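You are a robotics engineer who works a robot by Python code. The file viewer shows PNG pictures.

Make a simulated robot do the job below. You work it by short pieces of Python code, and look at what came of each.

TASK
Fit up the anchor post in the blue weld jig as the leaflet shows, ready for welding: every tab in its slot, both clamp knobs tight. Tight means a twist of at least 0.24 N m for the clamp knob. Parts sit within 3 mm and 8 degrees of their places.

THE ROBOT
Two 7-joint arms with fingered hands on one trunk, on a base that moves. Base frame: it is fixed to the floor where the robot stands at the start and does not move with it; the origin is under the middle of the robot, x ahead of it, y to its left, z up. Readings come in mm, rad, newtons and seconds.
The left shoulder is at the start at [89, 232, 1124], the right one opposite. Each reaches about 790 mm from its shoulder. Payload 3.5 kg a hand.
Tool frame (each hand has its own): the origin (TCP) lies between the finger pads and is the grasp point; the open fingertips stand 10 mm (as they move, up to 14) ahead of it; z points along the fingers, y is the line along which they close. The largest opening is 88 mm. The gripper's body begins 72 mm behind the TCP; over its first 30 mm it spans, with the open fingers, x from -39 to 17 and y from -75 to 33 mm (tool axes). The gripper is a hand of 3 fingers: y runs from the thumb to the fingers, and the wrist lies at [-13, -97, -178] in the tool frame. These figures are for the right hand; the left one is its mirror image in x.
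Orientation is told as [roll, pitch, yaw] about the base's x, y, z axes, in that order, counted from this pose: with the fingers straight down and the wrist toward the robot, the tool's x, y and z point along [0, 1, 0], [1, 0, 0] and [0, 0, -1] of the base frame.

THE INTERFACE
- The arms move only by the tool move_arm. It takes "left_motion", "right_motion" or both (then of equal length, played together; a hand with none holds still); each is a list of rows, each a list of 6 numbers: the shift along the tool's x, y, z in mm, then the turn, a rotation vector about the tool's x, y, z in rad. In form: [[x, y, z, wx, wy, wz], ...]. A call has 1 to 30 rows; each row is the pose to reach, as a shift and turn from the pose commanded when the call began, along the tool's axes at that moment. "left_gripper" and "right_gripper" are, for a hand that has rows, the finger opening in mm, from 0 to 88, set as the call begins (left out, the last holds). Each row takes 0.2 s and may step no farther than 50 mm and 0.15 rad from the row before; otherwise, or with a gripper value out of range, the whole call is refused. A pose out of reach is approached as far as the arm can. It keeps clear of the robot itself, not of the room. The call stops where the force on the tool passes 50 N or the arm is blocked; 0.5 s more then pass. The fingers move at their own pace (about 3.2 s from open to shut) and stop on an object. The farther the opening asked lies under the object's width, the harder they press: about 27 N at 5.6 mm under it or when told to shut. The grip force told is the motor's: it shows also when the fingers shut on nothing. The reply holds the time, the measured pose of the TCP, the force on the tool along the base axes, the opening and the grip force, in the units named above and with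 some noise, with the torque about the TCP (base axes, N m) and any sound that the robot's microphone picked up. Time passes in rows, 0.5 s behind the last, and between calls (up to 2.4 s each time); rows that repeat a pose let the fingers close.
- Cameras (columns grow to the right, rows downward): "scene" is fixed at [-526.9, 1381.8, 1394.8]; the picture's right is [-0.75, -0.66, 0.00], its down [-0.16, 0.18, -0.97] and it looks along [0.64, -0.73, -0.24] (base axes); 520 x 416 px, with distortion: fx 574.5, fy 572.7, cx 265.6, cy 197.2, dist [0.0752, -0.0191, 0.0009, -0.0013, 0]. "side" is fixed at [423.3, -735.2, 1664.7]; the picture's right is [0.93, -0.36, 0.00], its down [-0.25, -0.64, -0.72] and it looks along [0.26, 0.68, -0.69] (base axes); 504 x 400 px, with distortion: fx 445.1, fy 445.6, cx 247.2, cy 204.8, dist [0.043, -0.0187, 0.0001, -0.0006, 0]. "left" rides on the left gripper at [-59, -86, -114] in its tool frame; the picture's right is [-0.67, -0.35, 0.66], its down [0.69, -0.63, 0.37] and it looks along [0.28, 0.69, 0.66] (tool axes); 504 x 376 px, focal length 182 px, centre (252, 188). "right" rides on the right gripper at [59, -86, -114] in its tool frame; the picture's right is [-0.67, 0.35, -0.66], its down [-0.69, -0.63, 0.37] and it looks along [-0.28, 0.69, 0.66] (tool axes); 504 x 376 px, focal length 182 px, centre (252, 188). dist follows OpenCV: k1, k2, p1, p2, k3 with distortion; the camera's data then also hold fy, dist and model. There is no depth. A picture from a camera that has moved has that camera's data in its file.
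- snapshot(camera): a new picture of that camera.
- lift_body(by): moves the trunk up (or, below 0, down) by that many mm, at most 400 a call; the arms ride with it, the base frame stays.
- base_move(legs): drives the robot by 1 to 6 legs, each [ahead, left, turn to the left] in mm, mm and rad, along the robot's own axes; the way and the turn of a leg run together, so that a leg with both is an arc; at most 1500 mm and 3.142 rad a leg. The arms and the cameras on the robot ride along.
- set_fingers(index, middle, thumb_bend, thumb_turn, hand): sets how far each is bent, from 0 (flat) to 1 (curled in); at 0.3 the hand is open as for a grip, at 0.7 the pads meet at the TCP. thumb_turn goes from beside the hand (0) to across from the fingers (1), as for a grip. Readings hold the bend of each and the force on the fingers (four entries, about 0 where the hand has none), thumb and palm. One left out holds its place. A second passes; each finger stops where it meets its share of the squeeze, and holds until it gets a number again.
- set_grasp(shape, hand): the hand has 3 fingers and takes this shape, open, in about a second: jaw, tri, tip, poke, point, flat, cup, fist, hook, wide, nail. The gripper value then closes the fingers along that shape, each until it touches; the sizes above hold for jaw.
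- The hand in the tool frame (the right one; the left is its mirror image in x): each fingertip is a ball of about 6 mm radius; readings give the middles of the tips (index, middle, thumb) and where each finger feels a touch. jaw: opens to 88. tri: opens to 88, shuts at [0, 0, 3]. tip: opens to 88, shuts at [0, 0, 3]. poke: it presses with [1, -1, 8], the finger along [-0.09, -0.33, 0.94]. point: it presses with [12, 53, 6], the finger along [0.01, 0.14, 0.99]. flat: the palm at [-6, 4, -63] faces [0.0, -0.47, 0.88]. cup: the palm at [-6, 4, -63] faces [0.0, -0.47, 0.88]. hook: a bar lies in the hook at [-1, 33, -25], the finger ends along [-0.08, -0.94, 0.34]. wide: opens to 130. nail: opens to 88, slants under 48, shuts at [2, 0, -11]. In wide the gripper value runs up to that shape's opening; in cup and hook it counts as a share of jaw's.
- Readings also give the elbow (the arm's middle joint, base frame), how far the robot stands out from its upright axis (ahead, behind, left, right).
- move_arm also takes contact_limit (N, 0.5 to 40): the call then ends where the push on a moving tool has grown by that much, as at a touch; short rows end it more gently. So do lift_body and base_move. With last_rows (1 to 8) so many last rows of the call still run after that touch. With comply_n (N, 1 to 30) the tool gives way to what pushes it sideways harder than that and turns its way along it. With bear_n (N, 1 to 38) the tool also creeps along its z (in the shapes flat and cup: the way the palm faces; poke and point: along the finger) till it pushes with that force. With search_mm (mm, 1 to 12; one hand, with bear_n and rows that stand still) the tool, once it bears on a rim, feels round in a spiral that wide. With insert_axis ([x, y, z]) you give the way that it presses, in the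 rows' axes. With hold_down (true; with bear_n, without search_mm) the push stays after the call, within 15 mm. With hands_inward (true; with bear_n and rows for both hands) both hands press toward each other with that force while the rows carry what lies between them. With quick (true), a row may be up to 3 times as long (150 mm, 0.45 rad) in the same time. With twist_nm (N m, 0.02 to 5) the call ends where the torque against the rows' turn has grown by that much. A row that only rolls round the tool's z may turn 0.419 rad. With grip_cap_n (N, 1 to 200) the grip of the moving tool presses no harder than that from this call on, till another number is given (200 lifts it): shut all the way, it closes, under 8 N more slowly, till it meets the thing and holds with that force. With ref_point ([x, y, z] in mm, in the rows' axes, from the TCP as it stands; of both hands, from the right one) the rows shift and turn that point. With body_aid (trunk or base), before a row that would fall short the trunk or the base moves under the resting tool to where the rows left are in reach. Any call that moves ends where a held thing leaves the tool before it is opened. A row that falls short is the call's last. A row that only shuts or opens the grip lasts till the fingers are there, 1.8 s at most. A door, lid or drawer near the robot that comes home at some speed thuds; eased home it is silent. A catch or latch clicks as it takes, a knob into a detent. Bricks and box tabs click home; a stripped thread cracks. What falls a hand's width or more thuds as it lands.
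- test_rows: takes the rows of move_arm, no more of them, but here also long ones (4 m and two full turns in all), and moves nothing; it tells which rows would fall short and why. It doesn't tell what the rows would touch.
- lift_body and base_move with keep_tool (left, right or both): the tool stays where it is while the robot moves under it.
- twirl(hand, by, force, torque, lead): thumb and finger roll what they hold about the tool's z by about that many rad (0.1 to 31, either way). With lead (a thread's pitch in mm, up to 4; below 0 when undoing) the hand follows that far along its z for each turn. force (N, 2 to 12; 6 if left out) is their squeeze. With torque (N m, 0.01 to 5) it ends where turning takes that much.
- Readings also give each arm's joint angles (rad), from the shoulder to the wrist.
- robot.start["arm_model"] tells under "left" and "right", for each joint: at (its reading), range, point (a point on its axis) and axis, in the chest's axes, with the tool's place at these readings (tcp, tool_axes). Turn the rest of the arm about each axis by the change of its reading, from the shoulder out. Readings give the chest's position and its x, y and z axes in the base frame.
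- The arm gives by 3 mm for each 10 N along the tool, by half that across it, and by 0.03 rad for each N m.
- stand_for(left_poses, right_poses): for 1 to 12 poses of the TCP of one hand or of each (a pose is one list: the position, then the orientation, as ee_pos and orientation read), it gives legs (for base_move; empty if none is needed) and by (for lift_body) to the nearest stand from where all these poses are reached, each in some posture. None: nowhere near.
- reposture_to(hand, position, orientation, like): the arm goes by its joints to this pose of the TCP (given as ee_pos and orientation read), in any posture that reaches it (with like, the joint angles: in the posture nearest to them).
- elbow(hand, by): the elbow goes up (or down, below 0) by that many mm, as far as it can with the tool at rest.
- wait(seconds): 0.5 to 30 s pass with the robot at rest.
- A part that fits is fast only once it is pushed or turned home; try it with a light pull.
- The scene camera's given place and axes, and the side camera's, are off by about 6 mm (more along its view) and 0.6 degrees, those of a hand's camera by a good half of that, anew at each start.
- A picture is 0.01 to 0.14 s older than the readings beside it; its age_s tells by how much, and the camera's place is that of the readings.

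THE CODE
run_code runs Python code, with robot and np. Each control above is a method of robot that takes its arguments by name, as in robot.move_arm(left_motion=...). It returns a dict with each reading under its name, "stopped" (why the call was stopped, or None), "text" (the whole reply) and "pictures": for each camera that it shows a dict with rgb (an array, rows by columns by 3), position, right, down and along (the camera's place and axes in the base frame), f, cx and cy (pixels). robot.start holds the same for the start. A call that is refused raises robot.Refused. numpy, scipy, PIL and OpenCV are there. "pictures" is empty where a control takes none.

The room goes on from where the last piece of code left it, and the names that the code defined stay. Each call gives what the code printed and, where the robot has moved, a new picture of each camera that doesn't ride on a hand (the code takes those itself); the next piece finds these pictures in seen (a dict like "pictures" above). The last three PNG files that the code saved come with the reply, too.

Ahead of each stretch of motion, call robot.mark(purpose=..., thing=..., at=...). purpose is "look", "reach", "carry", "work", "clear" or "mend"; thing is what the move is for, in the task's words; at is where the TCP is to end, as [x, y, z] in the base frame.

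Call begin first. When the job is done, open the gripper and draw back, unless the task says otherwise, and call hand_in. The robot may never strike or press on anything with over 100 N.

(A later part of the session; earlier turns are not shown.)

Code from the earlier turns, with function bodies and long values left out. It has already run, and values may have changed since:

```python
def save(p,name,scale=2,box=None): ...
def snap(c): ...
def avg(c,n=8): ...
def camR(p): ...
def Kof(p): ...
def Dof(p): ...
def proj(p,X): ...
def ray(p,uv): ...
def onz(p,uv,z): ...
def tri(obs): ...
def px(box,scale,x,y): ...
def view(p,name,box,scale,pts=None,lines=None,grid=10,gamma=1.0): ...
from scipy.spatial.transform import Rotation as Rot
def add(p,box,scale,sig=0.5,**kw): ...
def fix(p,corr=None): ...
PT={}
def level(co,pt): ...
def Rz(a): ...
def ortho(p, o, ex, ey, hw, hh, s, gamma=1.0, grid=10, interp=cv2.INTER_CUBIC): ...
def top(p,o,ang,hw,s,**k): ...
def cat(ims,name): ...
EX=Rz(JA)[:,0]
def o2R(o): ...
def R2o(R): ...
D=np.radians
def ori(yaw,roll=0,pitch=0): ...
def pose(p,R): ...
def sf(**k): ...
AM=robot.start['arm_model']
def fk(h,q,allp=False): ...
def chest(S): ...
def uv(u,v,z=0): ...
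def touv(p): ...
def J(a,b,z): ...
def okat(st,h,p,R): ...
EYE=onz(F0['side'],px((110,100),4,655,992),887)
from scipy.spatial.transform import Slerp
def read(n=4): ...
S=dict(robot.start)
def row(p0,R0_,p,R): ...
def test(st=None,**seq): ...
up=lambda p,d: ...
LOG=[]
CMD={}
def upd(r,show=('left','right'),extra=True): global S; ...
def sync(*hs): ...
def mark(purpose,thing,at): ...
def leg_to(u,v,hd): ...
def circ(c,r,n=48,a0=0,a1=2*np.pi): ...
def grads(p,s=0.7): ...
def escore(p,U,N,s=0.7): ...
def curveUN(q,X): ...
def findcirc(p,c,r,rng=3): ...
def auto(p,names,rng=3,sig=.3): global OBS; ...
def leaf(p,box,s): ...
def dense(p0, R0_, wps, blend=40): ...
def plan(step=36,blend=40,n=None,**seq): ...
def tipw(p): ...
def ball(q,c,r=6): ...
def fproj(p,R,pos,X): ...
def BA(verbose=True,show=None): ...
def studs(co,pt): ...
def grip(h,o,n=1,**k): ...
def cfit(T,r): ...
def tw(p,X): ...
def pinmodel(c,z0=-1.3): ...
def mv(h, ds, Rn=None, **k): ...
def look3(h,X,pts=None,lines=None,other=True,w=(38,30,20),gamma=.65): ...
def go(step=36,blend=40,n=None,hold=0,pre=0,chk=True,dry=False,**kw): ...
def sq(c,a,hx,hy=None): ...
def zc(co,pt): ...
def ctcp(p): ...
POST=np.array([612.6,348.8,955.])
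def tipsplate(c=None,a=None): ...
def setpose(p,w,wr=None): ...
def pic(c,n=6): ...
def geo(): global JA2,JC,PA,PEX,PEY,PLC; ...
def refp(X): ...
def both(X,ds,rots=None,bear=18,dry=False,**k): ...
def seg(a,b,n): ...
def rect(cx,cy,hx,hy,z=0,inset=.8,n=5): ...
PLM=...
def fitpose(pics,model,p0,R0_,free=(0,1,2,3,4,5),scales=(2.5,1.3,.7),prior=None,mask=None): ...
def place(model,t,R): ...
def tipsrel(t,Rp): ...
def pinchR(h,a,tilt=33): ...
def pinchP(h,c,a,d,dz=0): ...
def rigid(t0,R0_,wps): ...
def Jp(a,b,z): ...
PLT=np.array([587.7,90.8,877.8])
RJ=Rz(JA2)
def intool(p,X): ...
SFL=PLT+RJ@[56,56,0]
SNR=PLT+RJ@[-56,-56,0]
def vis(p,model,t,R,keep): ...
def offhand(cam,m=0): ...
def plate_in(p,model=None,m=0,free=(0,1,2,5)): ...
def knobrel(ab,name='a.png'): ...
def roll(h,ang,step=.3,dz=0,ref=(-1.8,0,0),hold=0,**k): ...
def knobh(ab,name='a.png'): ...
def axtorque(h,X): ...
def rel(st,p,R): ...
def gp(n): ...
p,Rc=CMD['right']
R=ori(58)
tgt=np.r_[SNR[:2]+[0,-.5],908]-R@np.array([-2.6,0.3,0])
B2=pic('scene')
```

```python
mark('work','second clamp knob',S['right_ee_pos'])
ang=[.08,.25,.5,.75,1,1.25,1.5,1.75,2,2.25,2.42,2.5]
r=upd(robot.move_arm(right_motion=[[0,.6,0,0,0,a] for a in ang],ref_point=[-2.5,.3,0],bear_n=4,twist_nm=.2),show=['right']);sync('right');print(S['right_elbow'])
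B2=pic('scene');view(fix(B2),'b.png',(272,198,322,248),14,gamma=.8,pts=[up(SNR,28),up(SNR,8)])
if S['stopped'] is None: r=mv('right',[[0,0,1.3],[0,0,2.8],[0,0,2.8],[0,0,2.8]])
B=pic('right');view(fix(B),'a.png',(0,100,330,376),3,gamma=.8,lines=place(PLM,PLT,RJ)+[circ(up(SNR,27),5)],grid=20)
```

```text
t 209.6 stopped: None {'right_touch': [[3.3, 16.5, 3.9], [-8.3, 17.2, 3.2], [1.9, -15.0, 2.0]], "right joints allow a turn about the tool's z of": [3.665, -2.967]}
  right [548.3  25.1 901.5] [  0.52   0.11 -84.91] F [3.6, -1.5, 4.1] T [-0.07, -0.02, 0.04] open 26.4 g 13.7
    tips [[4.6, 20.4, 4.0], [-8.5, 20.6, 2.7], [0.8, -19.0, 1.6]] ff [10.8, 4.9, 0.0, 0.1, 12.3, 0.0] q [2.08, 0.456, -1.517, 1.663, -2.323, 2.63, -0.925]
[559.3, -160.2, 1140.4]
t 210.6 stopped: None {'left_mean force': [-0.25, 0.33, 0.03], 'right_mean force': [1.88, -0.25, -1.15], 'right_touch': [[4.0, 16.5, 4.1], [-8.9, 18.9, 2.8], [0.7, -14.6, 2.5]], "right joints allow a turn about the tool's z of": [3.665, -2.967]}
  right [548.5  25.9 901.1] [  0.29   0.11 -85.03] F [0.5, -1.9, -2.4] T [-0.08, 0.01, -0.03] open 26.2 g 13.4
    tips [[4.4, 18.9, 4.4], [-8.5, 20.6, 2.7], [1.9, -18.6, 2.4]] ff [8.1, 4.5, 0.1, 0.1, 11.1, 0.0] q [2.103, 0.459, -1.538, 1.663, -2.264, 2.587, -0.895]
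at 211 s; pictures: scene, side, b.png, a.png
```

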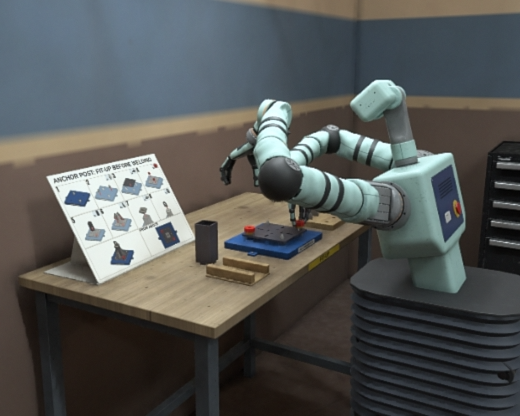

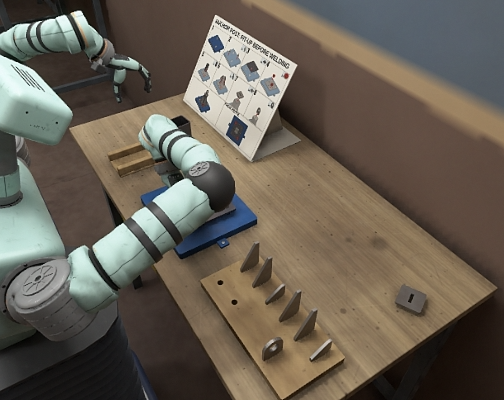

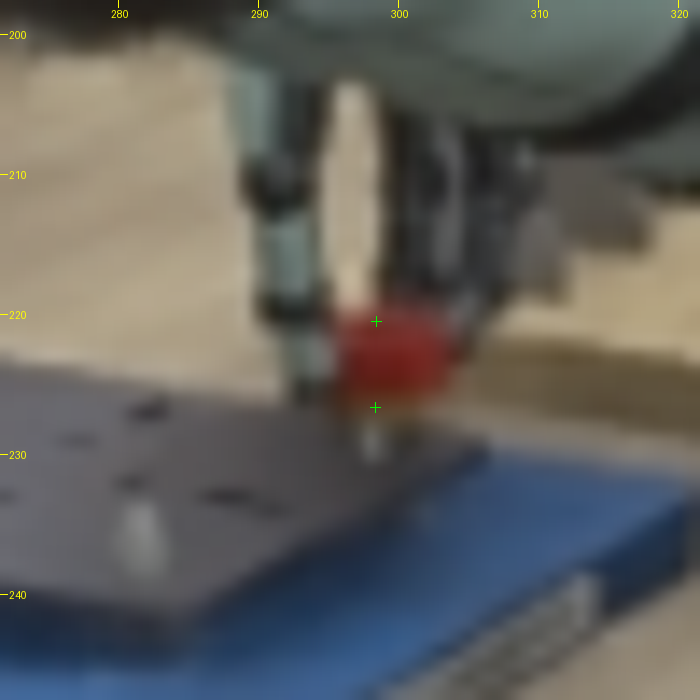

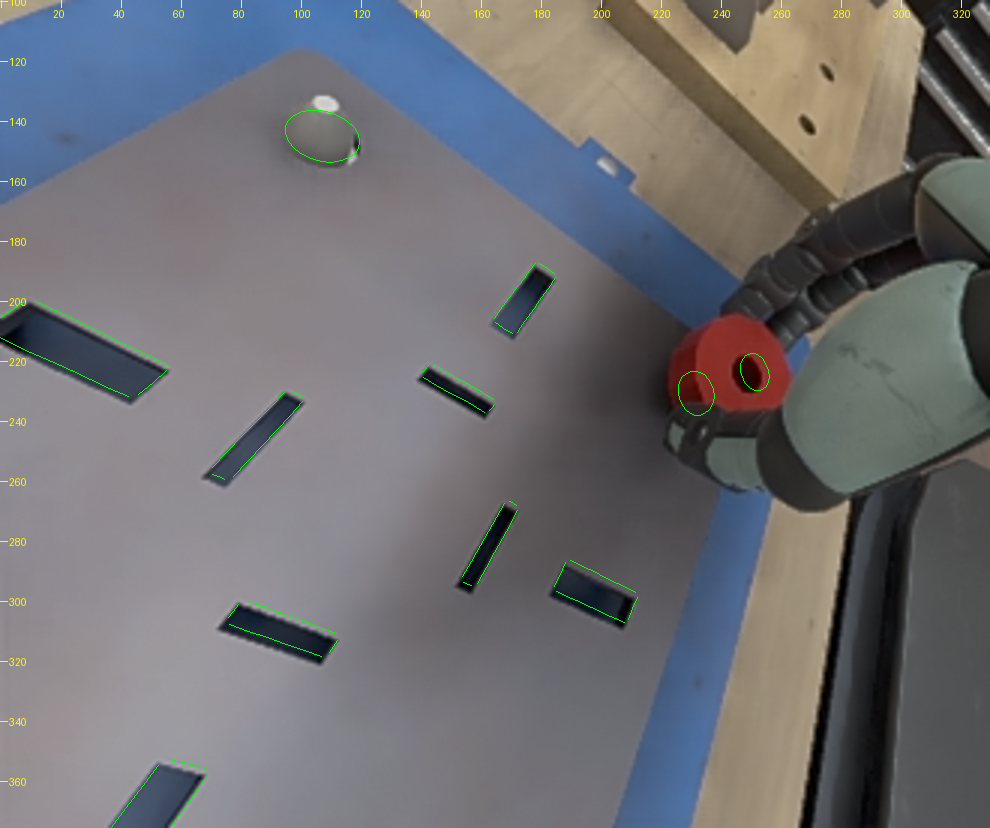

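```python
knobh((-56,-56))
mark('work','second clamp knob',np.r_[SNR[:2],895])
upd(robot.set_grasp(shape='tip',hand='right'),show=['right']);sync('right')
upd(robot.move_arm(right_motion=[[-1.4,.3,.3,0,0,0]]+[[-2.8,.6,.6,0,0,0]]*2,right_gripper=44),show=['right']);sync('right')
knobh((-56,-56))
```

```text
fit [587.58  91.64 876.95] [ 0.    0.   11.81] score 17.7
knob top over plate 25.25 in tool [-4.37  0.4  -0.75] [-0.57 -1.5 ]
t 211.5 stopped: None {}
  right [547.3  25.  903. ] [  0.17   0.11 -85.03] F [-0.1, 0.5, -0.2] T [0.02, 0.03, 0.03] open 75.6 g 0.1
    tips [[0.7, 45.3, 3.4], [-7.2, -3.0, -36.5], [0.8, -48.3, 2.1]] ff [0.1, 0.0, 0.0, 0.1, 0.0, 0.0] q [2.105, 0.457, -1.538, 1.66, -2.262, 2.587, -0.899]
t 212.7 stopped: None {"right joints allow a turn about the tool's z of": [3.665, -2.967]}
  right [544.6  25.2 902. ] [  0.23   0.06 -85.14] F [-0.2, -0.6, 0.1] T [0.0, 0.02, -0.01] open 41.6 g 0.1
    tips [[-0.1, 23.7, 4.2], [-7.0, -3.4, -39.8], [0.0, -28.7, 2.8]] ff [0.0, 0.1, 0.0, 0.1, 0.0, 0.0] q [2.117, 0.457, -1.555, 1.669, -2.213, 2.543, -0.86]
fit [586.55  91.08 877.5 ] [ 0.   0.  11.8] score 17.76
knob top over plate 25.25 in tool [-1.26  0.57 -0.81] [-0.56 -1.45]
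at 213 s; pictures: scene, side, a.png
```

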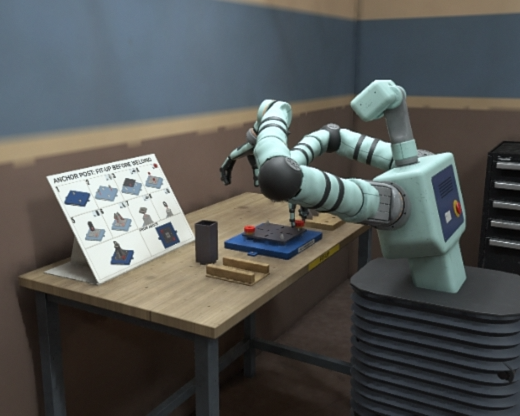

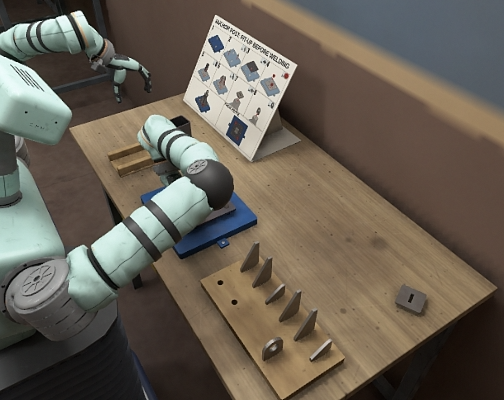

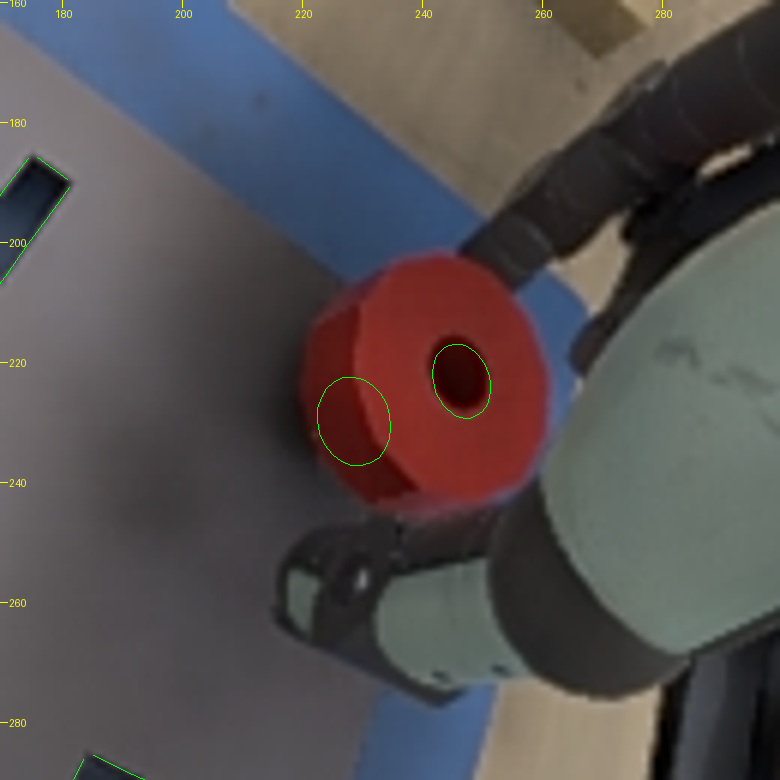

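```python
r=upd(robot.twirl(hand='right',by=19.8,force=7,torque=.09,lead=2),show=['right']);sync('right')
knobh((-56,-56))
B2=pic('scene');view(fix(B2),'b.png',(235,198,322,248),12,gamma=.8,pts=[up(SNR,20),up(SFL,20)])
```

```text
t 272.7 stopped: None {'left_mean force': [0.0, -0.15, -0.09], 'right_mean force': [-0.1, -0.4, -0.07], 'fingers rolled': 19.862, 'strokes': 29}
  right [544.6  25.2 895.9] [  0.23   0.06 -85.14] F [-0.5, 0.4, 0.0] T [0.0, -0.01, -0.05] open 34.0 g 0.1
    tips [[5.8, 24.9, 3.8], [-6.8, -2.7, -42.8], [-5.7, -22.9, 3.1]] ff [0.0, 0.0, 0.0, 0.0, 0.1, 0.0] q [2.105, 0.454, -1.557, 1.67, -2.218, 2.534, -0.848]
fit [587.18  91.   877.35] [ 0.    0.   11.81] score 17.81
knob top over plate 18.75 in tool [-1.34  0.7  -0.17] [-0.55 -1.51]
at 273 s; pictures: scene, side, a.png, b.png
```

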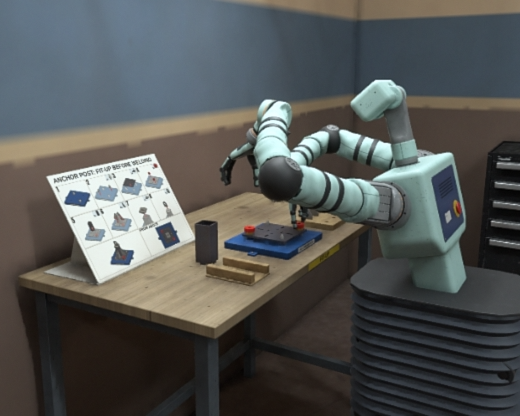

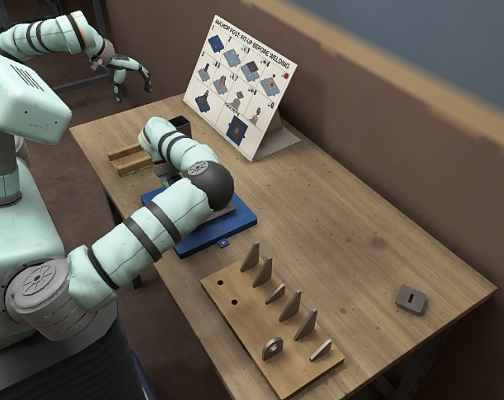

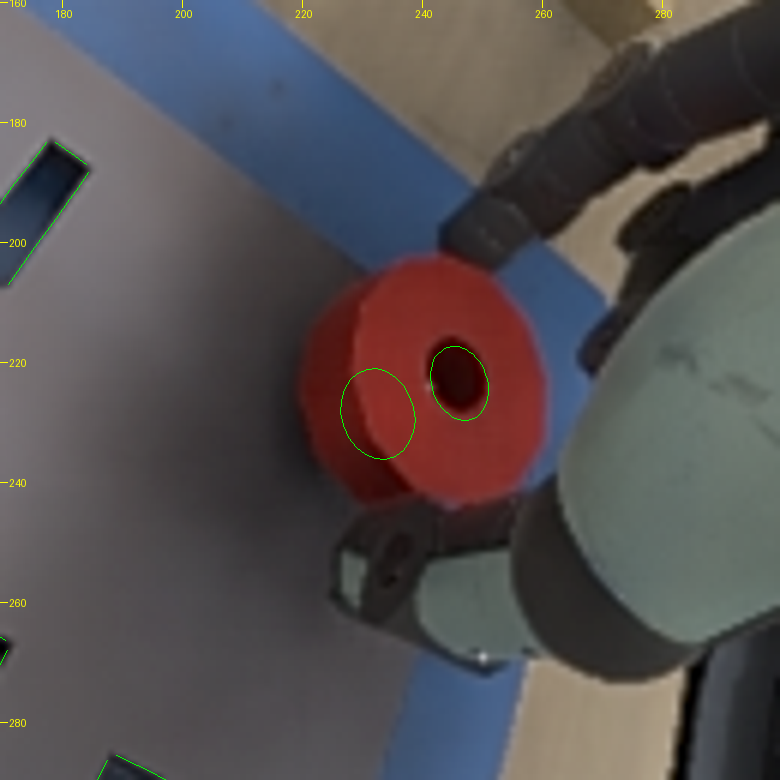

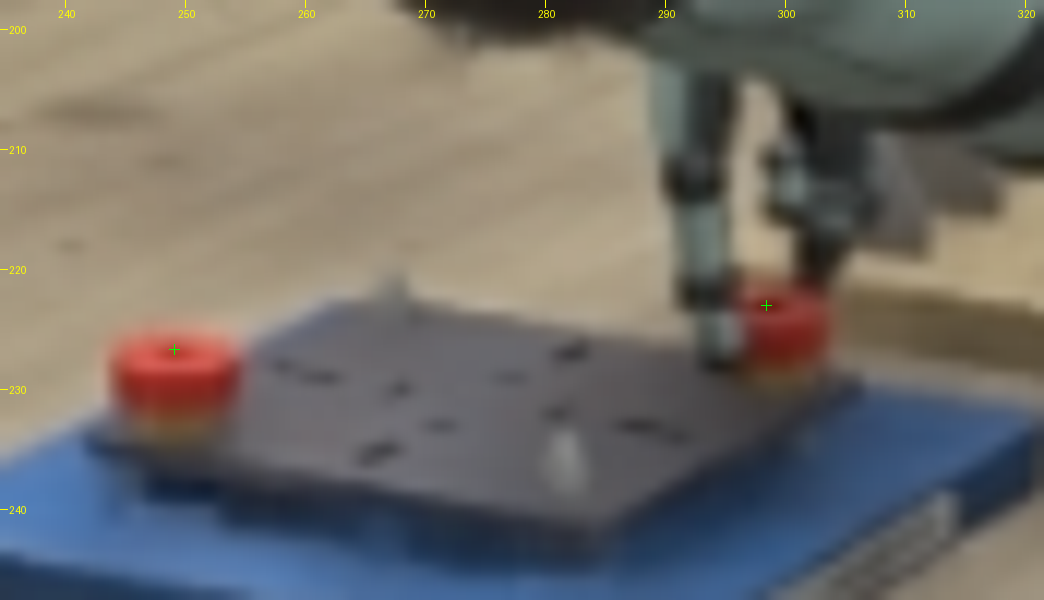

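```python
upd(robot.set_grasp(shape='jaw',hand='right'),show=['right']);sync('right')
upd(robot.move_arm(right_motion=[[1,0,.6,0,0,0]]+[[1.8,0,1.2,0,0,0]]*6,right_gripper=15,grip_cap_n=200),show=['right']);sync('right')
c,e=cfit([x for x in S['right_touch'] if x],16.1);print(c,e)
print(robot.test_rows(right_motion=[[0,0,0,0,0,.1*i] for i in range(1,25)])['text'])
```

```text
t 273.6 stopped: None {}
  right [543.3  27.3 898.3] [  0.17  -0.23 -85.03] F [0.3, -0.2, -0.3] T [-0.02, -0.01, 0.02] open 77.3 g 0.0
    tips [[5.0, 47.3, 3.8], [-8.6, 41.4, 4.4], [0.0, -49.1, 0.5]] ff [0.0, 0.0, 0.0, 0.0, 0.0, 0.1] q [2.108, 0.452, -1.56, 1.665, -2.215, 2.536, -0.855]
t 275.9 stopped: None {'left_mean force': [-0.06, -0.18, 0.04], 'right_mean force': [-0.49, 0.08, 0.27], 'right_touch': [[5.5, 15.9, 2.8], [-6.8, 18.3, 3.0], [-1.0, -14.1, 2.5]], "right joints allow a turn about the tool's z of": [3.665, -2.967]}
  right [546.   25.5 893.8] [  0.23   0.   -85.2 ] F [-0.2, 2.4, 0.6] T [0.05, 0.0, -0.01] open 22.7 g 27.3
    tips [[8.0, 18.9, 2.7], [-9.7, 21.2, 2.9], [0.5, -17.9, 3.6]] ff [14.7, 8.4, 0.1, 0.0, 26.7, 0.0] q [2.124, 0.45, -1.593, 1.665, -2.154, 2.466, -0.813]
[-3.14  2.26] [0.05 0.36 0.39]
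every row is in reach
right fingertips at the last pose, as now bent (base frame): [[527.0, 32.0, 892.0], [537.0, 46.0, 892.0], [559.0, 13.0, 892.0]]
at 276 s; pictures: scene, side
```

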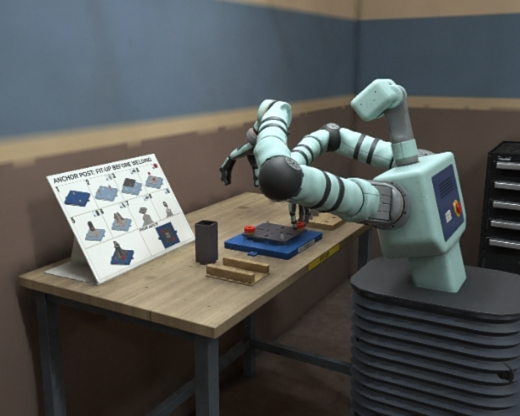

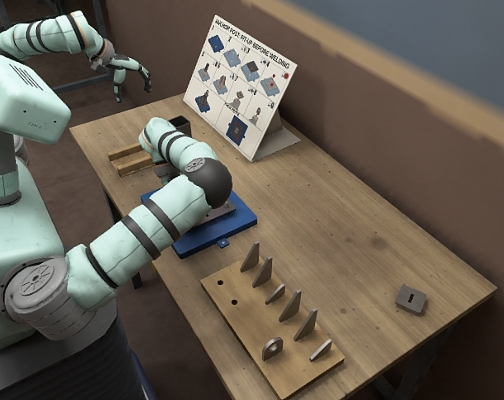

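```python
c=np.array([-2.2,1.5])
roll('right',1.8,step=.065,dz=.4,ref=(*c,0),twist_nm=.32)
print(axtorque('right',S['right_ee_pos']+S['right_R']@np.r_[c,0]))
knobh((-56,-56))
```

```text
t 281.9 stopped: None {'right_touch': [[3.8, 15.7, 2.8], [-7.8, 17.0, 2.9], [0.0, -14.7, 2.3]], "right joints allow a turn about the tool's z of": [1.745, -4.712]}
  right [545.2  22.2 894.2] [  0.17   0.11 171.94] F [2.2, 1.1, -0.8] T [0.01, 0.01, 0.06] open 22.2 g 27.4
    tips [[5.1, 19.1, 2.7], [-7.6, 20.6, 2.7], [-0.2, -19.1, 2.1]] ff [16.4, 8.9, 0.0, 0.0, 25.8, 0.0] q [1.48, 0.564, -0.836, 1.609, -2.032, 2.33, 0.925]
   elbow [573.0, -248.6, 984.2]
[0.01 0.01 0.07]
fit [588.11  91.26 877.61] [ 0.    0.   11.74] score 18.42
knob top over plate 18.0 in tool [-2.07  1.3  -2.  ] [0.45 1.03]
at 282 s; pictures: scene, side, a.png
```

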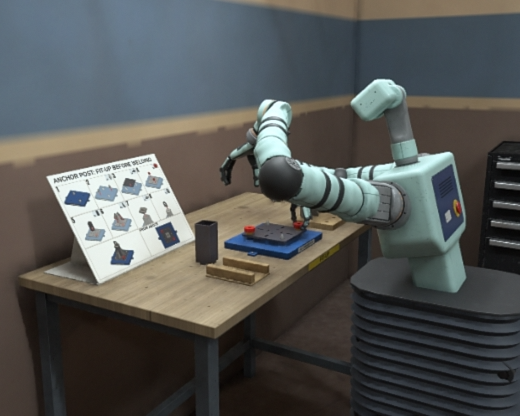

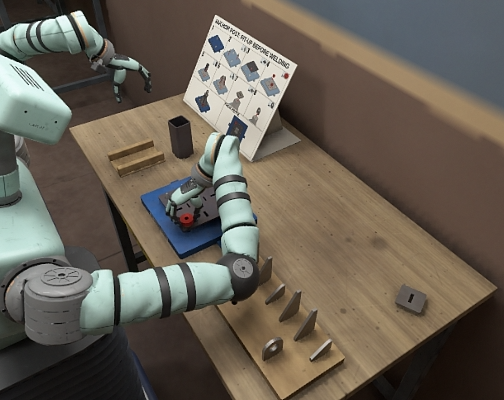

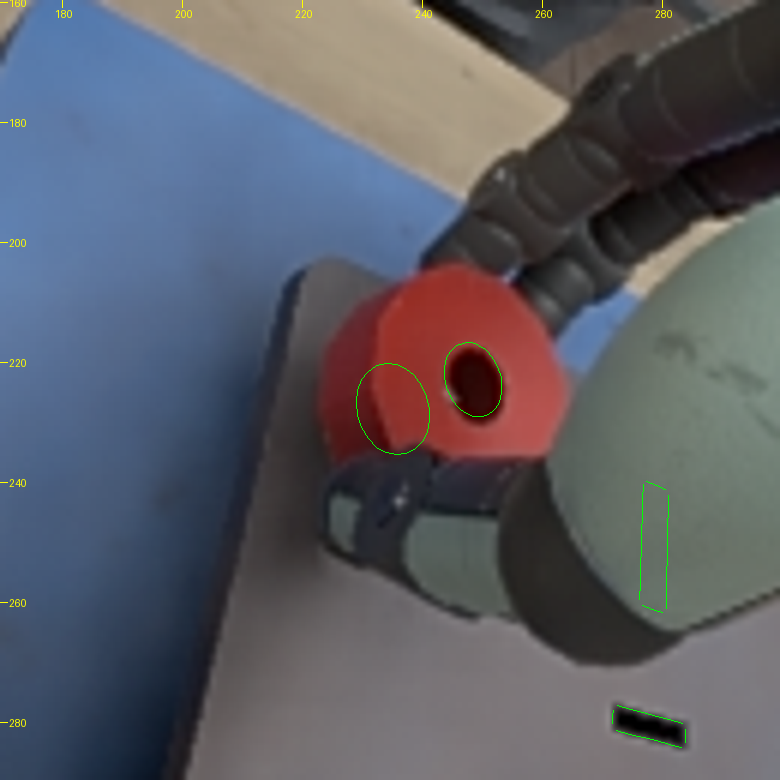

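```python
B2=pic('side');view(fix(B2),'a.png',(190,220,360,400),5,gamma=.8,pts=[PT[n] for n in('g1','g2','g3','g4','g5','g6')]+[EYE])
def ik(h,p,R,q0,ez=None,ch=None,it=60):
    cp,cR=ch or chest(S);lo,hi=np.array(AM[h]['range']).T;q=np.array(q0,float)
    pt=cR.T@(np.array(p)-cp-cR@[4.8,0,-2]);Rt=cR.T@R
    for i in range(it):
        pp,RR_,P,Ax=fk(h,q);e=np.r_[pt-pp,200*Rot.from_matrix(Rt@RR_.T).as_rotvec()]
        Jm=np.r_[np.cross(Ax,pp-P).T,200*Ax.T]
        if ez is not None:
            je=np.r_[np.cross(Ax[:3],P[3]-P[:3])@cR[2],np.zeros(4)];Jm=np.r_[Jm,[je]];e=np.r_[e,ez-(cp+cR@P[3])[2]]
        if np.abs(e).max()<.3: return q,cp+cR@P[3]
        dq=Jm.T@np.linalg.solve(Jm@Jm.T+25*np.eye(len(e)),e);dq*=min(1,.5/np.abs(dq).max());q=np.clip(q+dq,lo,hi)
    return None,None
rng=np.random.default_rng(0)
def sols(h,p,R,ezs=(980,1040,1100,1160,1220),n=12,ch=None):
    lo,hi=np.array(AM[h]['range']).T;out=[]
    for ez in ezs:
        L=[]
        for k in range(n):
            q0=np.r_[1.8,.9,-1.3,1.8,rng.uniform(lo[4:],hi[4:])];q,e=ik(h,p,R,q0,ez,ch)
            if q is not None and not any(np.abs(q-x).max()<.1 for x,_ in L): L.append((q,e))
        out+=L
    return out
for n,p,R in [('g1+',gp('g1'),ori(102)),('gN',Jp(-49,0,915),ori(102)),('gF',Jp(49,0,915),ori(102)),('gL',Jp(0,49,915),ori(12)),('gR',Jp(0,-49,915),ori(12)),('g4-',gp('g4'),ori(-78)),('g1-',gp('g1'),ori(-78))]:
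    print(n)
    for q,e in sols('right',p,R): print('   ',q,touv(e).round(0))
```

```text
g1+
    [ 1.01  1.15 -0.43  1.86 -1.84  1.74  1.87] [ 397. -539.  980.]
    [ 1.01  1.15 -0.43  1.87  2.38 -1.74 -0.2 ] [ 397. -539.  980.]
    [ 1.2   1.33 -0.76  1.88 -1.54  1.46  1.9 ] [ 391. -553. 1040.]
    [ 1.2   1.33 -0.76  1.88  2.44 -1.46 -0.4 ] [ 391. -553. 1040.]
    [ 1.55  1.45 -1.24  1.89 -1.27  1.22  1.86] [ 388. -551. 1100.]
    [ 1.55  1.45 -1.24  1.89  2.54 -1.22 -0.61] [ 388. -551. 1100.]
    [ 2.03  1.46 -1.87  1.89 -0.96  1.01  1.73] [ 390. -534. 1160.]
    [ 2.03  1.46 -1.87  1.89  2.72 -1.01 -0.87] [ 390. -534. 1160.]
    [-1.05  2.4   1.2   1.71 -0.86  1.06  1.62] [ 377. -515. 1160.]
    [ 2.44  1.31 -2.43  1.87 -0.53  0.86  1.45] [ 396. -495. 1220.]
gN
    [ 1.42  0.64 -0.78  1.96  1.96 -1.62  0.41] [ 503. -388.  980.]
    [ 1.42  0.64 -0.78  1.96 -2.15  1.62  2.58] [ 503. -388.  980.]
    [ 1.6   0.79 -1.01  1.97  1.98 -1.33  0.3 ] [ 507. -408. 1040.]
    [ 1.6   0.79 -1.01  1.97 -1.9   1.32  2.7 ] [ 506. -408. 1040.]
    [ 1.81  0.87 -1.28  1.98  2.04 -1.05  0.18] [ 503. -413. 1100.]
    [ 1.81  0.87 -1.28  1.98 -1.67  1.05  2.76] [ 503. -413. 1100.]
    [ 2.05  0.91 -1.58  1.98  2.15 -0.79  0.02] [ 492. -403. 1160.]
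    [ 2.05  0.91 -1.58  1.98 -1.41  0.79  2.75] [ 492. -403. 1160.]
    [ 2.32  0.86 -1.9   1.98  2.42 -0.54 -0.29] [ 474. -376. 1220.]
    [ 2.32  0.87 -1.9   1.98 -1.    0.54  2.58] [ 474. -377. 1220.]
gF
    [ 1.46  0.52 -0.69  1.53  2.02 -1.72  0.11] [ 512. -352.  980.]
    [ 1.46  0.53 -0.69  1.53 -2.18  1.72  2.2 ] [ 512. -352.  980.]
    [ 1.63  0.68 -1.01  1.54  2.13 -1.4  -0.02] [ 516. -377. 1040.]
    [ 1.63  0.68 -1.01  1.54 -1.8   1.4   2.32] [ 516. -377. 1040.]
    [ 1.84  0.77 -1.34  1.55 -1.46  1.12  2.34] [ 513. -381. 1100.]
    [ 1.84  0.77 -1.34  1.55  2.29 -1.12 -0.19] [ 513. -381. 1100.]
    [ 2.09  0.78 -1.7   1.55  2.56 -0.88 -0.44] [ 504. -367. 1160.]
    [ 2.09  0.78 -1.7   1.55 -1.04  0.88  2.23] [ 504. -367. 1160.]
    [ 2.36  0.69 -2.11  1.54 -0.42  0.71  1.89] [ 484. -327. 1220.]
gL
    [ 1.56  0.24 -0.89  1.81  1.82 -2.74  2.62] [ 513. -259.  980.]
    [ 1.74  0.37 -1.09  1.82  1.76 -2.37  2.51] [ 525. -276. 1040.]
    [ 1.93  0.45 -1.29  1.82 -2.79  2.06 -2.08] [ 525. -282. 1100.]
    [ 1.93  0.45 -1.29  1.82  1.75 -2.06  2.45] [ 525. -282. 1100.]
    [ 2.14  0.49 -1.51  1.83 -2.48  1.77 -1.83] [ 511. -276. 1160.]
    [ 2.14  0.49 -1.51  1.83  1.76 -1.77  2.4 ] [ 511. -276. 1160.]
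    [ 2.38  0.47 -1.76  1.83  1.78 -1.44  2.34] [ 483. -256. 1220.]
    [ 2.38  0.47 -1.76  1.83 -2.19  1.44 -1.63] [ 483. -256. 1220.]
gR
    [ 1.46  0.55 -0.84  2.1   1.91 -2.7   2.58] [ 511. -357.  980.]
    [ 1.64  0.68 -1.04  2.11  1.79 -2.33  2.46] [ 517. -375. 1040.]
    [ 1.84  0.77 -1.26  2.11 -2.76  2.03 -2.1 ] [ 514. -381. 1100.]
    [ 1.84  0.77 -1.26  2.11  1.73 -2.03  2.4 ] [ 514. -381. 1100.]
    [ 2.06  0.81 -1.51  2.12  1.69 -1.74  2.36] [ 502. -375. 1160.]
    [ 2.06  0.81 -1.51  2.12 -2.52  1.74 -1.85] [ 502. -375. 1160.]
    [ 2.32  0.79 -1.79  2.12  1.66 -1.44  2.33] [ 480. -353. 1220.]
    [ 2.32  0.79 -1.79  2.12 -2.31  1.44 -1.64] [ 480. -354. 1220.]
g4-
    [ 1.58  1.41 -1.25  2.02  2.4  -2.65 -2.7 ] [ 400. -544. 1100.]
    [ 2.02  1.42 -1.81  2.02 -2.51  2.21 -1.4 ] [ 399. -527. 1160.]
    [ 2.02  1.42 -1.81  2.02  2.2  -2.21 -2.97] [ 399. -527. 1160.]
    [ 2.42  1.3  -2.33  2.01 -2.17  1.83 -1.17] [ 401. -491. 1220.]
g1-
    [ 2.05  1.   -1.7   1.94 -2.39  2.37 -1.17] [ 480. -430. 1160.]
    [ 2.05  1.   -1.7   1.94  2.53 -2.37 -2.53] [ 480. -429. 1160.]
    [ 2.33  0.92 -2.07  1.94 -2.    1.96 -0.96] [ 467. -395. 1220.]
    [ 2.33  0.92 -2.07  1.94  2.42 -1.95 -2.82] [ 467. -394. 1220.]
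at 282 s; pictures: a.png
```

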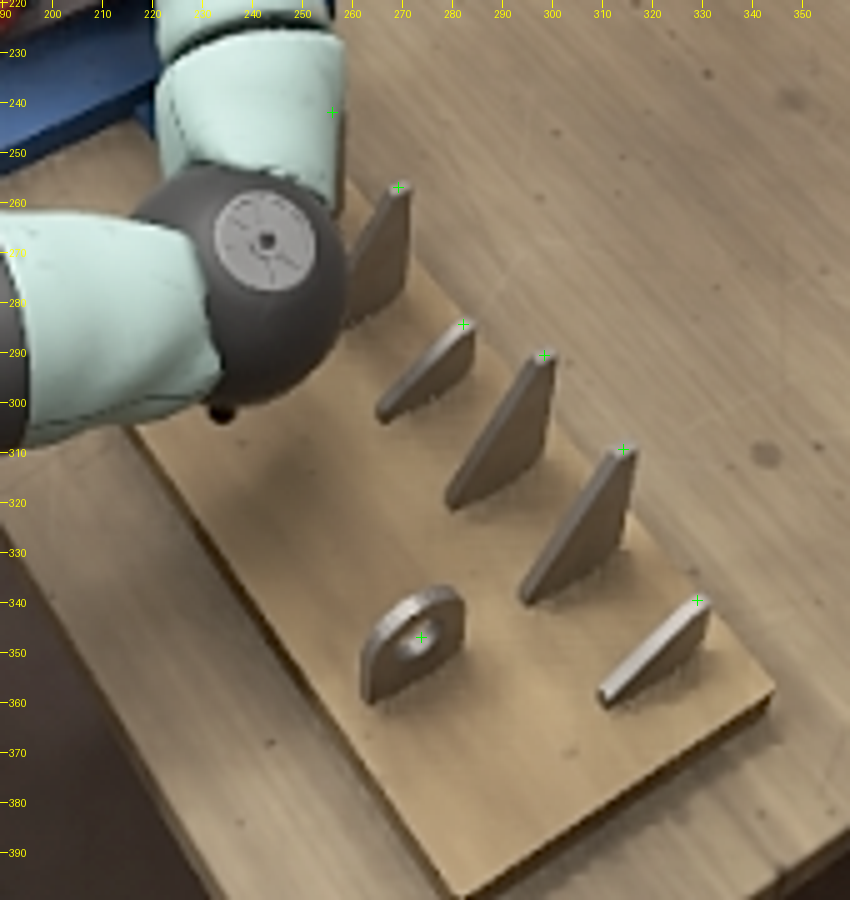

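```python
def simpath(h,q,poses,ch=None,W=None,kn=0,qd=None,klim=0):
    cp,cR=ch or chest(S);lo,hi=np.array(AM[h]['range']).T;q=np.array(q,float);W=np.ones(7) if W is None else np.array(W,float);out=[]
    for p,R in poses:
        pt=cR.T@(np.array(p)-cp-cR@[4.8,0,-2]);Rt=cR.T@R
        for i in range(5):
            pp,RR_,P,Ax=fk(h,q);e=np.r_[pt-pp,200*Rot.from_matrix(Rt@RR_.T).as_rotvec()]
            Jm=np.r_[np.cross(Ax,pp-P).T,200*Ax.T]
            Ji=(W[:,None]*Jm.T)@np.linalg.inv(Jm@(W[:,None]*Jm.T)+4*np.eye(6));dq=Ji@e
            if kn: dq+=(np.eye(7)-Ji@Jm)@(kn*(qd-q))
            q=np.clip(q+dq,lo,hi)
        out.append((q.copy(),cp+cR@P[3],np.abs(e).max()))
    return out
def replay(i,**k):
    a,b=LOG[i-1],LOG[i];h='right';Ra,Rb=o2R(a[h+'_orientation']),o2R(b[h+'_orientation']);pa,pb=np.array(a[h+'_ee_pos']),np.array(b[h+'_ee_pos'])
    n=max(3,int((b['t']-a['t']-.5)/.2));sl=Slerp([0,1],Rot.from_matrix([Ra,Rb]))
    return simpath(h,a[h+'_joint angles'],[(pa+(pb-pa)*f,sl(f).as_matrix()) for f in np.linspace(0,1,min(n,30)+1)[1:]],ch=chest(b),**k)[-1]
IDX=[i for i in range(1,len(LOG)) if np.abs(np.array(LOG[i]['right_joint angles'])-LOG[i-1]['right_joint angles']).max()>.3 and abs(LOG[i]['chest position'][2]-LOG[i-1]['chest position'][2])<10]
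for i in IDX:
    q,e,er=replay(i);print(LOG[i]['t'],LOG[i-1]['right_elbow'][2],'->',LOG[i]['right_elbow'][2],'pred',e[2].round(),q-np.array(LOG[i]['right_joint angles']))
```

```text
4.6 1209.9 -> 1175.3 pred 1176.0 [ 0.01 -0.   -0.02  0.   -0.   -0.    0.  ]
10.6 1145.3 -> 1094.7 pred 1069.0 [-0.1  -0.04  0.13  0.   -0.06  0.1  -0.09]
20.5 1084.8 -> 1197.1 pred 1196.0 [-0.01 -0.01  0.02 -0.   -0.    0.    0.01]
27.6 1185.7 -> 1089.8 pred 1080.0 [-0.04 -0.01  0.04 -0.   -0.02  0.04 -0.04]
36.2 1072.8 -> 1168.0 pred 1105.0 [-0.22 -0.01  0.21  0.   -0.23  0.24 -0.27]
48.7 1169.4 -> 1057.7 pred 1056.0 [-0.01 -0.    0.01  0.01 -0.01  0.02 -0.01]
57.4 1073.1 -> 1083.6 pred 1090.0 [ 0.01  0.01 -0.02  0.    0.01 -0.02  0.01]
70.0 1082.2 -> 1228.3 pred 1230.0 [ 0.01  0.01 -0.01  0.    0.01 -0.   -0.  ]
76.4 1089.0 -> 1032.4 pred 1032.0 [-0.   -0.    0.   -0.01  0.    0.   -0.01]
83.7 1009.6 -> 1047.5 pred 1051.0 [ 0.01  0.   -0.01  0.    0.01 -0.01  0.01]
88.4 1046.1 -> 1101.9 pred 1102.0 [ 0.    0.01 -0.    0.01  0.01 -0.02  0.01]
94.4 1107.8 -> 1154.8 pred 1122.0 [-0.14 -0.01  0.15  0.   -0.12  0.18 -0.1 ]
179.3 1152.9 -> 1140.2 pred 1127.0 [-0.05  0.01  0.08  0.01 -0.12  0.09 -0.02]
184.7 1140.2 -> 1162.9 pred 1158.0 [-0.01  0.    0.02  0.   -0.    0.02 -0.01]
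194.4 1173.9 -> 1095.3 pred 1100.0 [ 0.03 -0.01 -0.04 -0.    0.01 -0.01  0.  ]
200.1 1085.3 -> 1155.4 pred 1155.0 [-0.01 -0.    0.01 -0.   -0.    0.01 -0.  ]
205.3 1180.3 -> 1125.8 pred 1128.0 [ 0.01  0.01 -0.01  0.01  0.   -0.    0.01]
209.6 1119.6 -> 1140.4 pred 1129.0 [-0.04  0.    0.04  0.01 -0.1   0.1  -0.07]
281.9 1147.3 -> 984.2 pred 965.0 [-0.06 -0.07  0.11 -0.   -0.19  0.17 -0.08]
at 282 s; pictures: none, as the robot has not moved
```

```python
p,Rc=CMD['right']
for q,e,er in simpath('right',S['right_joint angles'],[(p,ori(172-a)) for a in range(5,81,5)])[1::2]: print(q,touv(e).round(0))
q,e=ik('right',p,Rc,S['right_joint angles'],1060);print(q,e)
for q_,e,er in simpath('right',q,[(p,ori(172-a)) for a in range(5,81,5)])[1::2]: print(q_,touv(e).round(0))
```

```text
[ 1.4   0.56 -0.74  1.67 -2.06  2.28  1.13] [ 505. -366.  967.]
[ 1.33  0.55 -0.66  1.73 -2.11  2.23  1.32] [ 497. -372.  949.]
[ 1.27  0.55 -0.58  1.79 -2.17  2.19  1.51] [ 489. -377.  933.]
[ 1.21  0.54 -0.52  1.86 -2.24  2.15  1.69] [ 481. -381.  918.]
[ 1.16  0.53 -0.47  1.93 -2.33  2.13  1.87] [ 473. -384.  906.]
[ 1.12  0.52 -0.44  2.01 -2.42  2.11  2.04] [ 466. -386.  895.]
[ 1.09  0.51 -0.42  2.08 -2.52  2.1   2.21] [ 460. -387.  887.]
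[ 1.07  0.51 -0.42  2.14 -2.64  2.11  2.38] [ 456. -387.  882.]
[ 1.71  0.71 -1.2   1.62 -1.56  1.93  1.02] [ 583.8  -260.77 1060.  ]
[ 1.65  0.75 -1.13  1.68 -1.55  1.83  1.23] [ 513. -391. 1049.]
[ 1.6   0.78 -1.08  1.74 -1.56  1.73  1.44] [ 507. -406. 1039.]
[ 1.55  0.82 -1.03  1.81 -1.59  1.63  1.66] [ 501. -420. 1032.]
[ 1.51  0.86 -0.99  1.88 -1.63  1.54  1.89] [ 494. -433. 1026.]
[ 1.48  0.89 -0.96  1.95 -1.7   1.45  2.12] [ 488. -444. 1022.]
[ 1.45  0.92 -0.94  2.02 -1.78  1.38  2.36] [ 482. -454. 1019.]
[ 1.44  0.94 -0.93  2.09 -1.89  1.34  2.61] [ 478. -461. 1019.]
[ 1.43  0.96 -0.93  2.16 -2.03  1.33  2.86] [ 475. -465. 1019.]
at 282 s; pictures: none, as the robot has not moved
```

```python
upd(robot.elbow(hand='right',by=85),show=['right']);sync('right');print(S['right_elbow'])
if S['right_elbow'][2]>1045:
    T0=S['right_torque'][2]
    roll('right',1.0,step=.06,dz=.2,ref=(-2.2,1.3,0),twist_nm=float(np.clip(.35-T0,.2,.33)))
    print(axtorque('right',S['right_ee_pos']+S['right_R']@np.r_[c,0]))
```

```text
t 282.9 stopped: None {'right_touch': [[4.4, 15.8, 3.3], [-7.5, 17.0, 2.8], [-0.2, -14.5, 2.4]]}
  right [545.   22.4 894. ] [  0.17   0.11 171.94] F [1.7, 2.1, 0.5] T [0.0, 0.02, 0.01] open 22.3 g 26.8
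    tips [[5.1, 19.1, 2.7], [-7.6, 20.6, 2.7], [1.2, -18.4, 1.5]] ff [16.1, 9.6, 0.0, 0.0, 26.2, 0.0] q [1.749, 0.724, -1.248, 1.62, -1.506, 1.89, 1.012]
[583.2, -263.4, 1071.2]
t 287.3 stopped: stopped in row 17 (right hand): the torque grew by the amount asked; the commanded pose is now the measured one {'right_touch': [[3.1, 15.5, 3.2], [-8.4, 18.1, 3.1], [-1.9, -15.2, 1.9]], "right joints allow a turn about the tool's z of": [0.524, -5.585], 'stopped in row 17 (right hand)': 'the torque grew by the amount asked; the commanded pose is now the measured one'}
  right [543.2  21.2 894.3] [ -0.11  -0.06 119.69] F [0.1, -0.8, 1.4] T [-0.01, 0.06, 0.34] open 22.8 g 26.6
    tips [[4.8, 19.0, 2.8], [-8.9, 21.7, 2.9], [-2.0, -18.6, 1.0]] ff [22.1, 9.6, 0.1, 0.1, 27.3, 0.0] q [1.529, 0.93, -1.033, 1.979, -1.646, 1.354, 2.185]
   elbow [567.4, -341.4, 1034.4]
[-0.01  0.06  0.34]
at 287 s; pictures: scene, side
```

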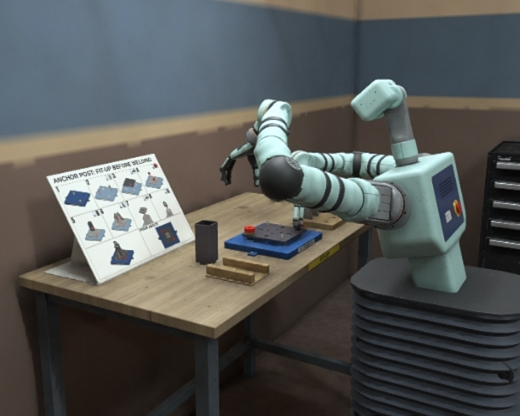

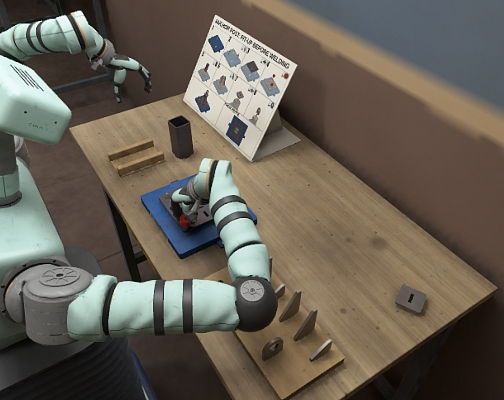

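```python
JA2=D(12.0);RJ=Rz(JA2);PLT=np.array([587.5,90.4,877.6])
def gframe(origin,ang): return np.array(origin,float),Rz(D(ang))   # x toward the post, origin at the heel's foot
def ggrasp(fr,side,tilt,a=25,b=30):
    o,Rg=fr;return o+Rg@[-a,0,b],Rg@Rot.from_euler('y',D(-tilt)).as_matrix()@ori(90*side)
RA=11.85
def grack(n): return gframe(np.r_[(PT[n]+5*EX)[:2],859.6],RA)
def gjig(k): ang=12+90*k;return gframe(PLT+Rz(D(ang))@[-25,0,0],ang)   # k: 0 near, 1 right, 2 far, -1 left
def chk(h,wps,step=36,blend=40,q=None):
    pl=plan(step,blend,None,**{h:wps})[h];o=simpath(h,S[h+'_joint angles'] if q is None else q,pl)
    print(h,len(pl),'rows; elbow z min',min(x[1][2] for x in o).round(),'end',touv(o[-1][1]).round(),'q',o[-1][0],'err',max(x[2] for x in o).round(1));return o
gp_,gR=ggrasp(grack('g1'),1,18);np_,nR=ggrasp(gjig(0),1,18)
p,Rc=CMD['right']
W=[(up(p,75),Rc),(up(gp_,95)-20*EX,gR)]
chk('right',W);chk('right',W+[(gp_,gR)]);chk('right',W+[(gp_,gR),(up(gp_,60),gR),(up(np_,45)-10*EX,nR),(np_,nR)])
print(test(right=W+[(gp_,gR),(up(gp_,60),gR),(up(np_,45)-10*EX,nR),(np_,nR)]))
WL=[(up(POST,45),ori(19)),(up(POST,-25),ori(19)),(up(POST,60),ori(19)),(Jp(0,0,1010),ori(12)),(Jp(0,0,962),ori(12))]
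chk('left',WL[:2]);chk('left',WL);print(test(left=WL))
```

```text
right 9 rows; elbow z min 1044.0 end [ 340. -576. 1106.] q [ 1.33  1.6  -0.7   2.13 -1.43  1.24  2.01] err 0.0
right 12 rows; elbow z min 1044.0 end [ 352. -575. 1067.] q [ 1.16  1.51 -0.81  2.12 -1.56  1.03  2.01] err 0.0
right 22 rows; elbow z min 1044.0 end [ 504. -415. 1051.] q [ 1.63  0.83 -1.1   2.18 -2.26  1.26  2.89] err 0.0
every row is in reach
right fingertips at the last pose, as now bent (base frame): [[532.0, 98.0, 902.0], [543.0, 102.0, 906.0], [544.0, 63.0, 905.0]]
left 8 rows; elbow z min 1083.0 end [ 377.  427. 1083.] q [ 1.37  1.46 -0.89  2.04  1.62 -1.6   1.57] err 0.0
left 19 rows; elbow z min 1090.0 end [ 502.  267. 1127.] q [ 1.91  0.85 -1.19  2.12  1.88 -2.06  2.35] err 0.0
every row is in reach
left fingertips at the last pose, as now bent (base frame): [[627.0, 94.0, 958.0], [625.0, 107.0, 958.0], [547.0, 82.0, 959.0]]
at 287 s; pictures: scene, side
```

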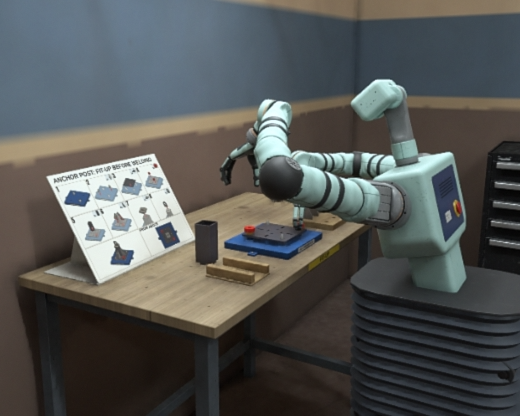

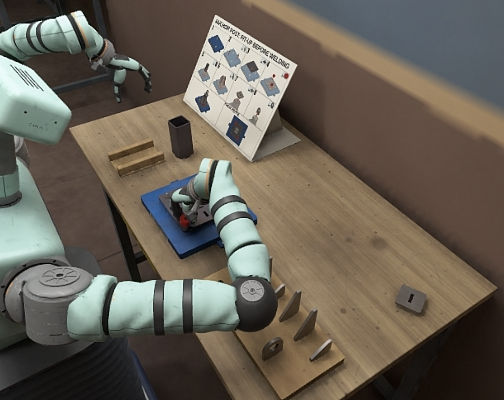

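```python
mark('clear','second clamp knob',p)
grip('right',44);sync()
knobh((-56,-56),'c.png')
p,Rc=CMD['right']
mark('reach','post',up(POST,-25))
go(right=[(up(p,75),Rc),(up(gp_,85)-20*EX,gR)],left=[(up(POST,60)-15*EX,ori(19)),(up(POST,22),ori(19))],step=30)
A10={c:pic(c) for c in('left','right')}
def rsq(h,z,r): return [seg([-h+r,s*h,z],[h-r,s*h,z],14) for s in(1,-1)]+[seg([s*h,-h+r,z],[s*h,h-r,z],14) for s in(1,-1)]
TOPM=rsq(25,0,5)+rsq(22,0,4)
def botedges(faces):
    out=[]
    for f in faces:
        M=Rz(D(f));out+=[c@M.T for c in(seg([25,-20,-110],[25,-9,-110],6),seg([25,9,-110],[25,20,-110],6),seg([25,-6,-115],[25,6,-115],6))]
    return out
tp,Rq=fitpose([A10['left']],TOPM+botedges([180,-90]),POST,Rz(D(19)),free=(0,1,2,5),scales=(1.3,.7))
view(fix(A10['left']),'a.png',(200,150,350,300),7,gamma=.6,lines=place(TOPM+botedges([180,-90]),tp,Rq))
view(fix(A10['right']),'b.png',(0,0,504,376),2.5,gamma=.8,grid=20)
```

```text
t 289.1 stopped: None {'left_mean force': [0.07, 0.02, -0.03], 'right_mean force': [-0.14, 0.11, 0.06], "right joints allow a turn about the tool's z of": [0.524, -5.585]}
  right [543.3  21.1 894.2] [ -0.11   0.06 119.18] F [0.6, -1.0, -0.6] T [0.02, 0.03, 0.0] open 44.4 g 0.1
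    tips [[5.1, 27.3, 2.0], [-8.4, 27.8, 3.1], [0.0, -29.9, 2.5]] ff [0.0, 0.1, 0.1, 0.0, 0.0, 0.1] q [1.527, 0.934, -1.033, 1.983, -1.651, 1.351, 2.199]
fit [ 140757.26  239734.7  -273773.  ] [  0.     0.   -77.56] score 24.25
knob top over plate 16.0 in tool [-238694.18  141294.38  274987.4 ] [-0.96  2.12]
t 292.5 stopped: None {"left joints allow a turn about the tool's z of": [1.92, -1.047], "right joints allow a turn about the tool's z of": [0.524, -4.014]}
  left [612.3 348.7 975.5] [-0.06  0.   19.25] F [-0.2, -0.5, 0.4] T [0.0, 0.0, 0.0] open 66.8 g 0.0
    tips [[-5.1, 39.8, 3.6], [8.9, 39.7, 3.5], [-0.1, -40.9, 1.7]] ff [0.0, 0.0, 0.0, 0.0, 0.0, 0.0] q [1.48, 1.468, -0.864, 2.002, 1.756, -1.7, 1.564]
  right [ 620.  -148.   973.2] [-18.22  -0.23 101.7 ] F [0.0, 0.2, -1.1] T [0.0, 0.03, -0.01] open 44.4 g 0.1
    tips [[5.1, 27.3, 2.0], [-8.4, 27.8, 3.1], [0.0, -29.9, 2.5]] ff [0.1, 0.0, 0.1, 0.1, 0.0, 0.0] q [1.285, 1.604, -0.695, 2.154, -1.449, 1.196, 2.026]
   err left [-0.3 -0.1 -1.5] [-0.05 -0.02  0.25]
   err right [-2.61 -1.18 -1.4 ] [ 0.27 -0.17 -0.15]
fit [614.14 349.64 953.21] [ 0.    0.   18.24] score 10.97
at 293 s; pictures: scene, side, c.png, a.png, b.png
```

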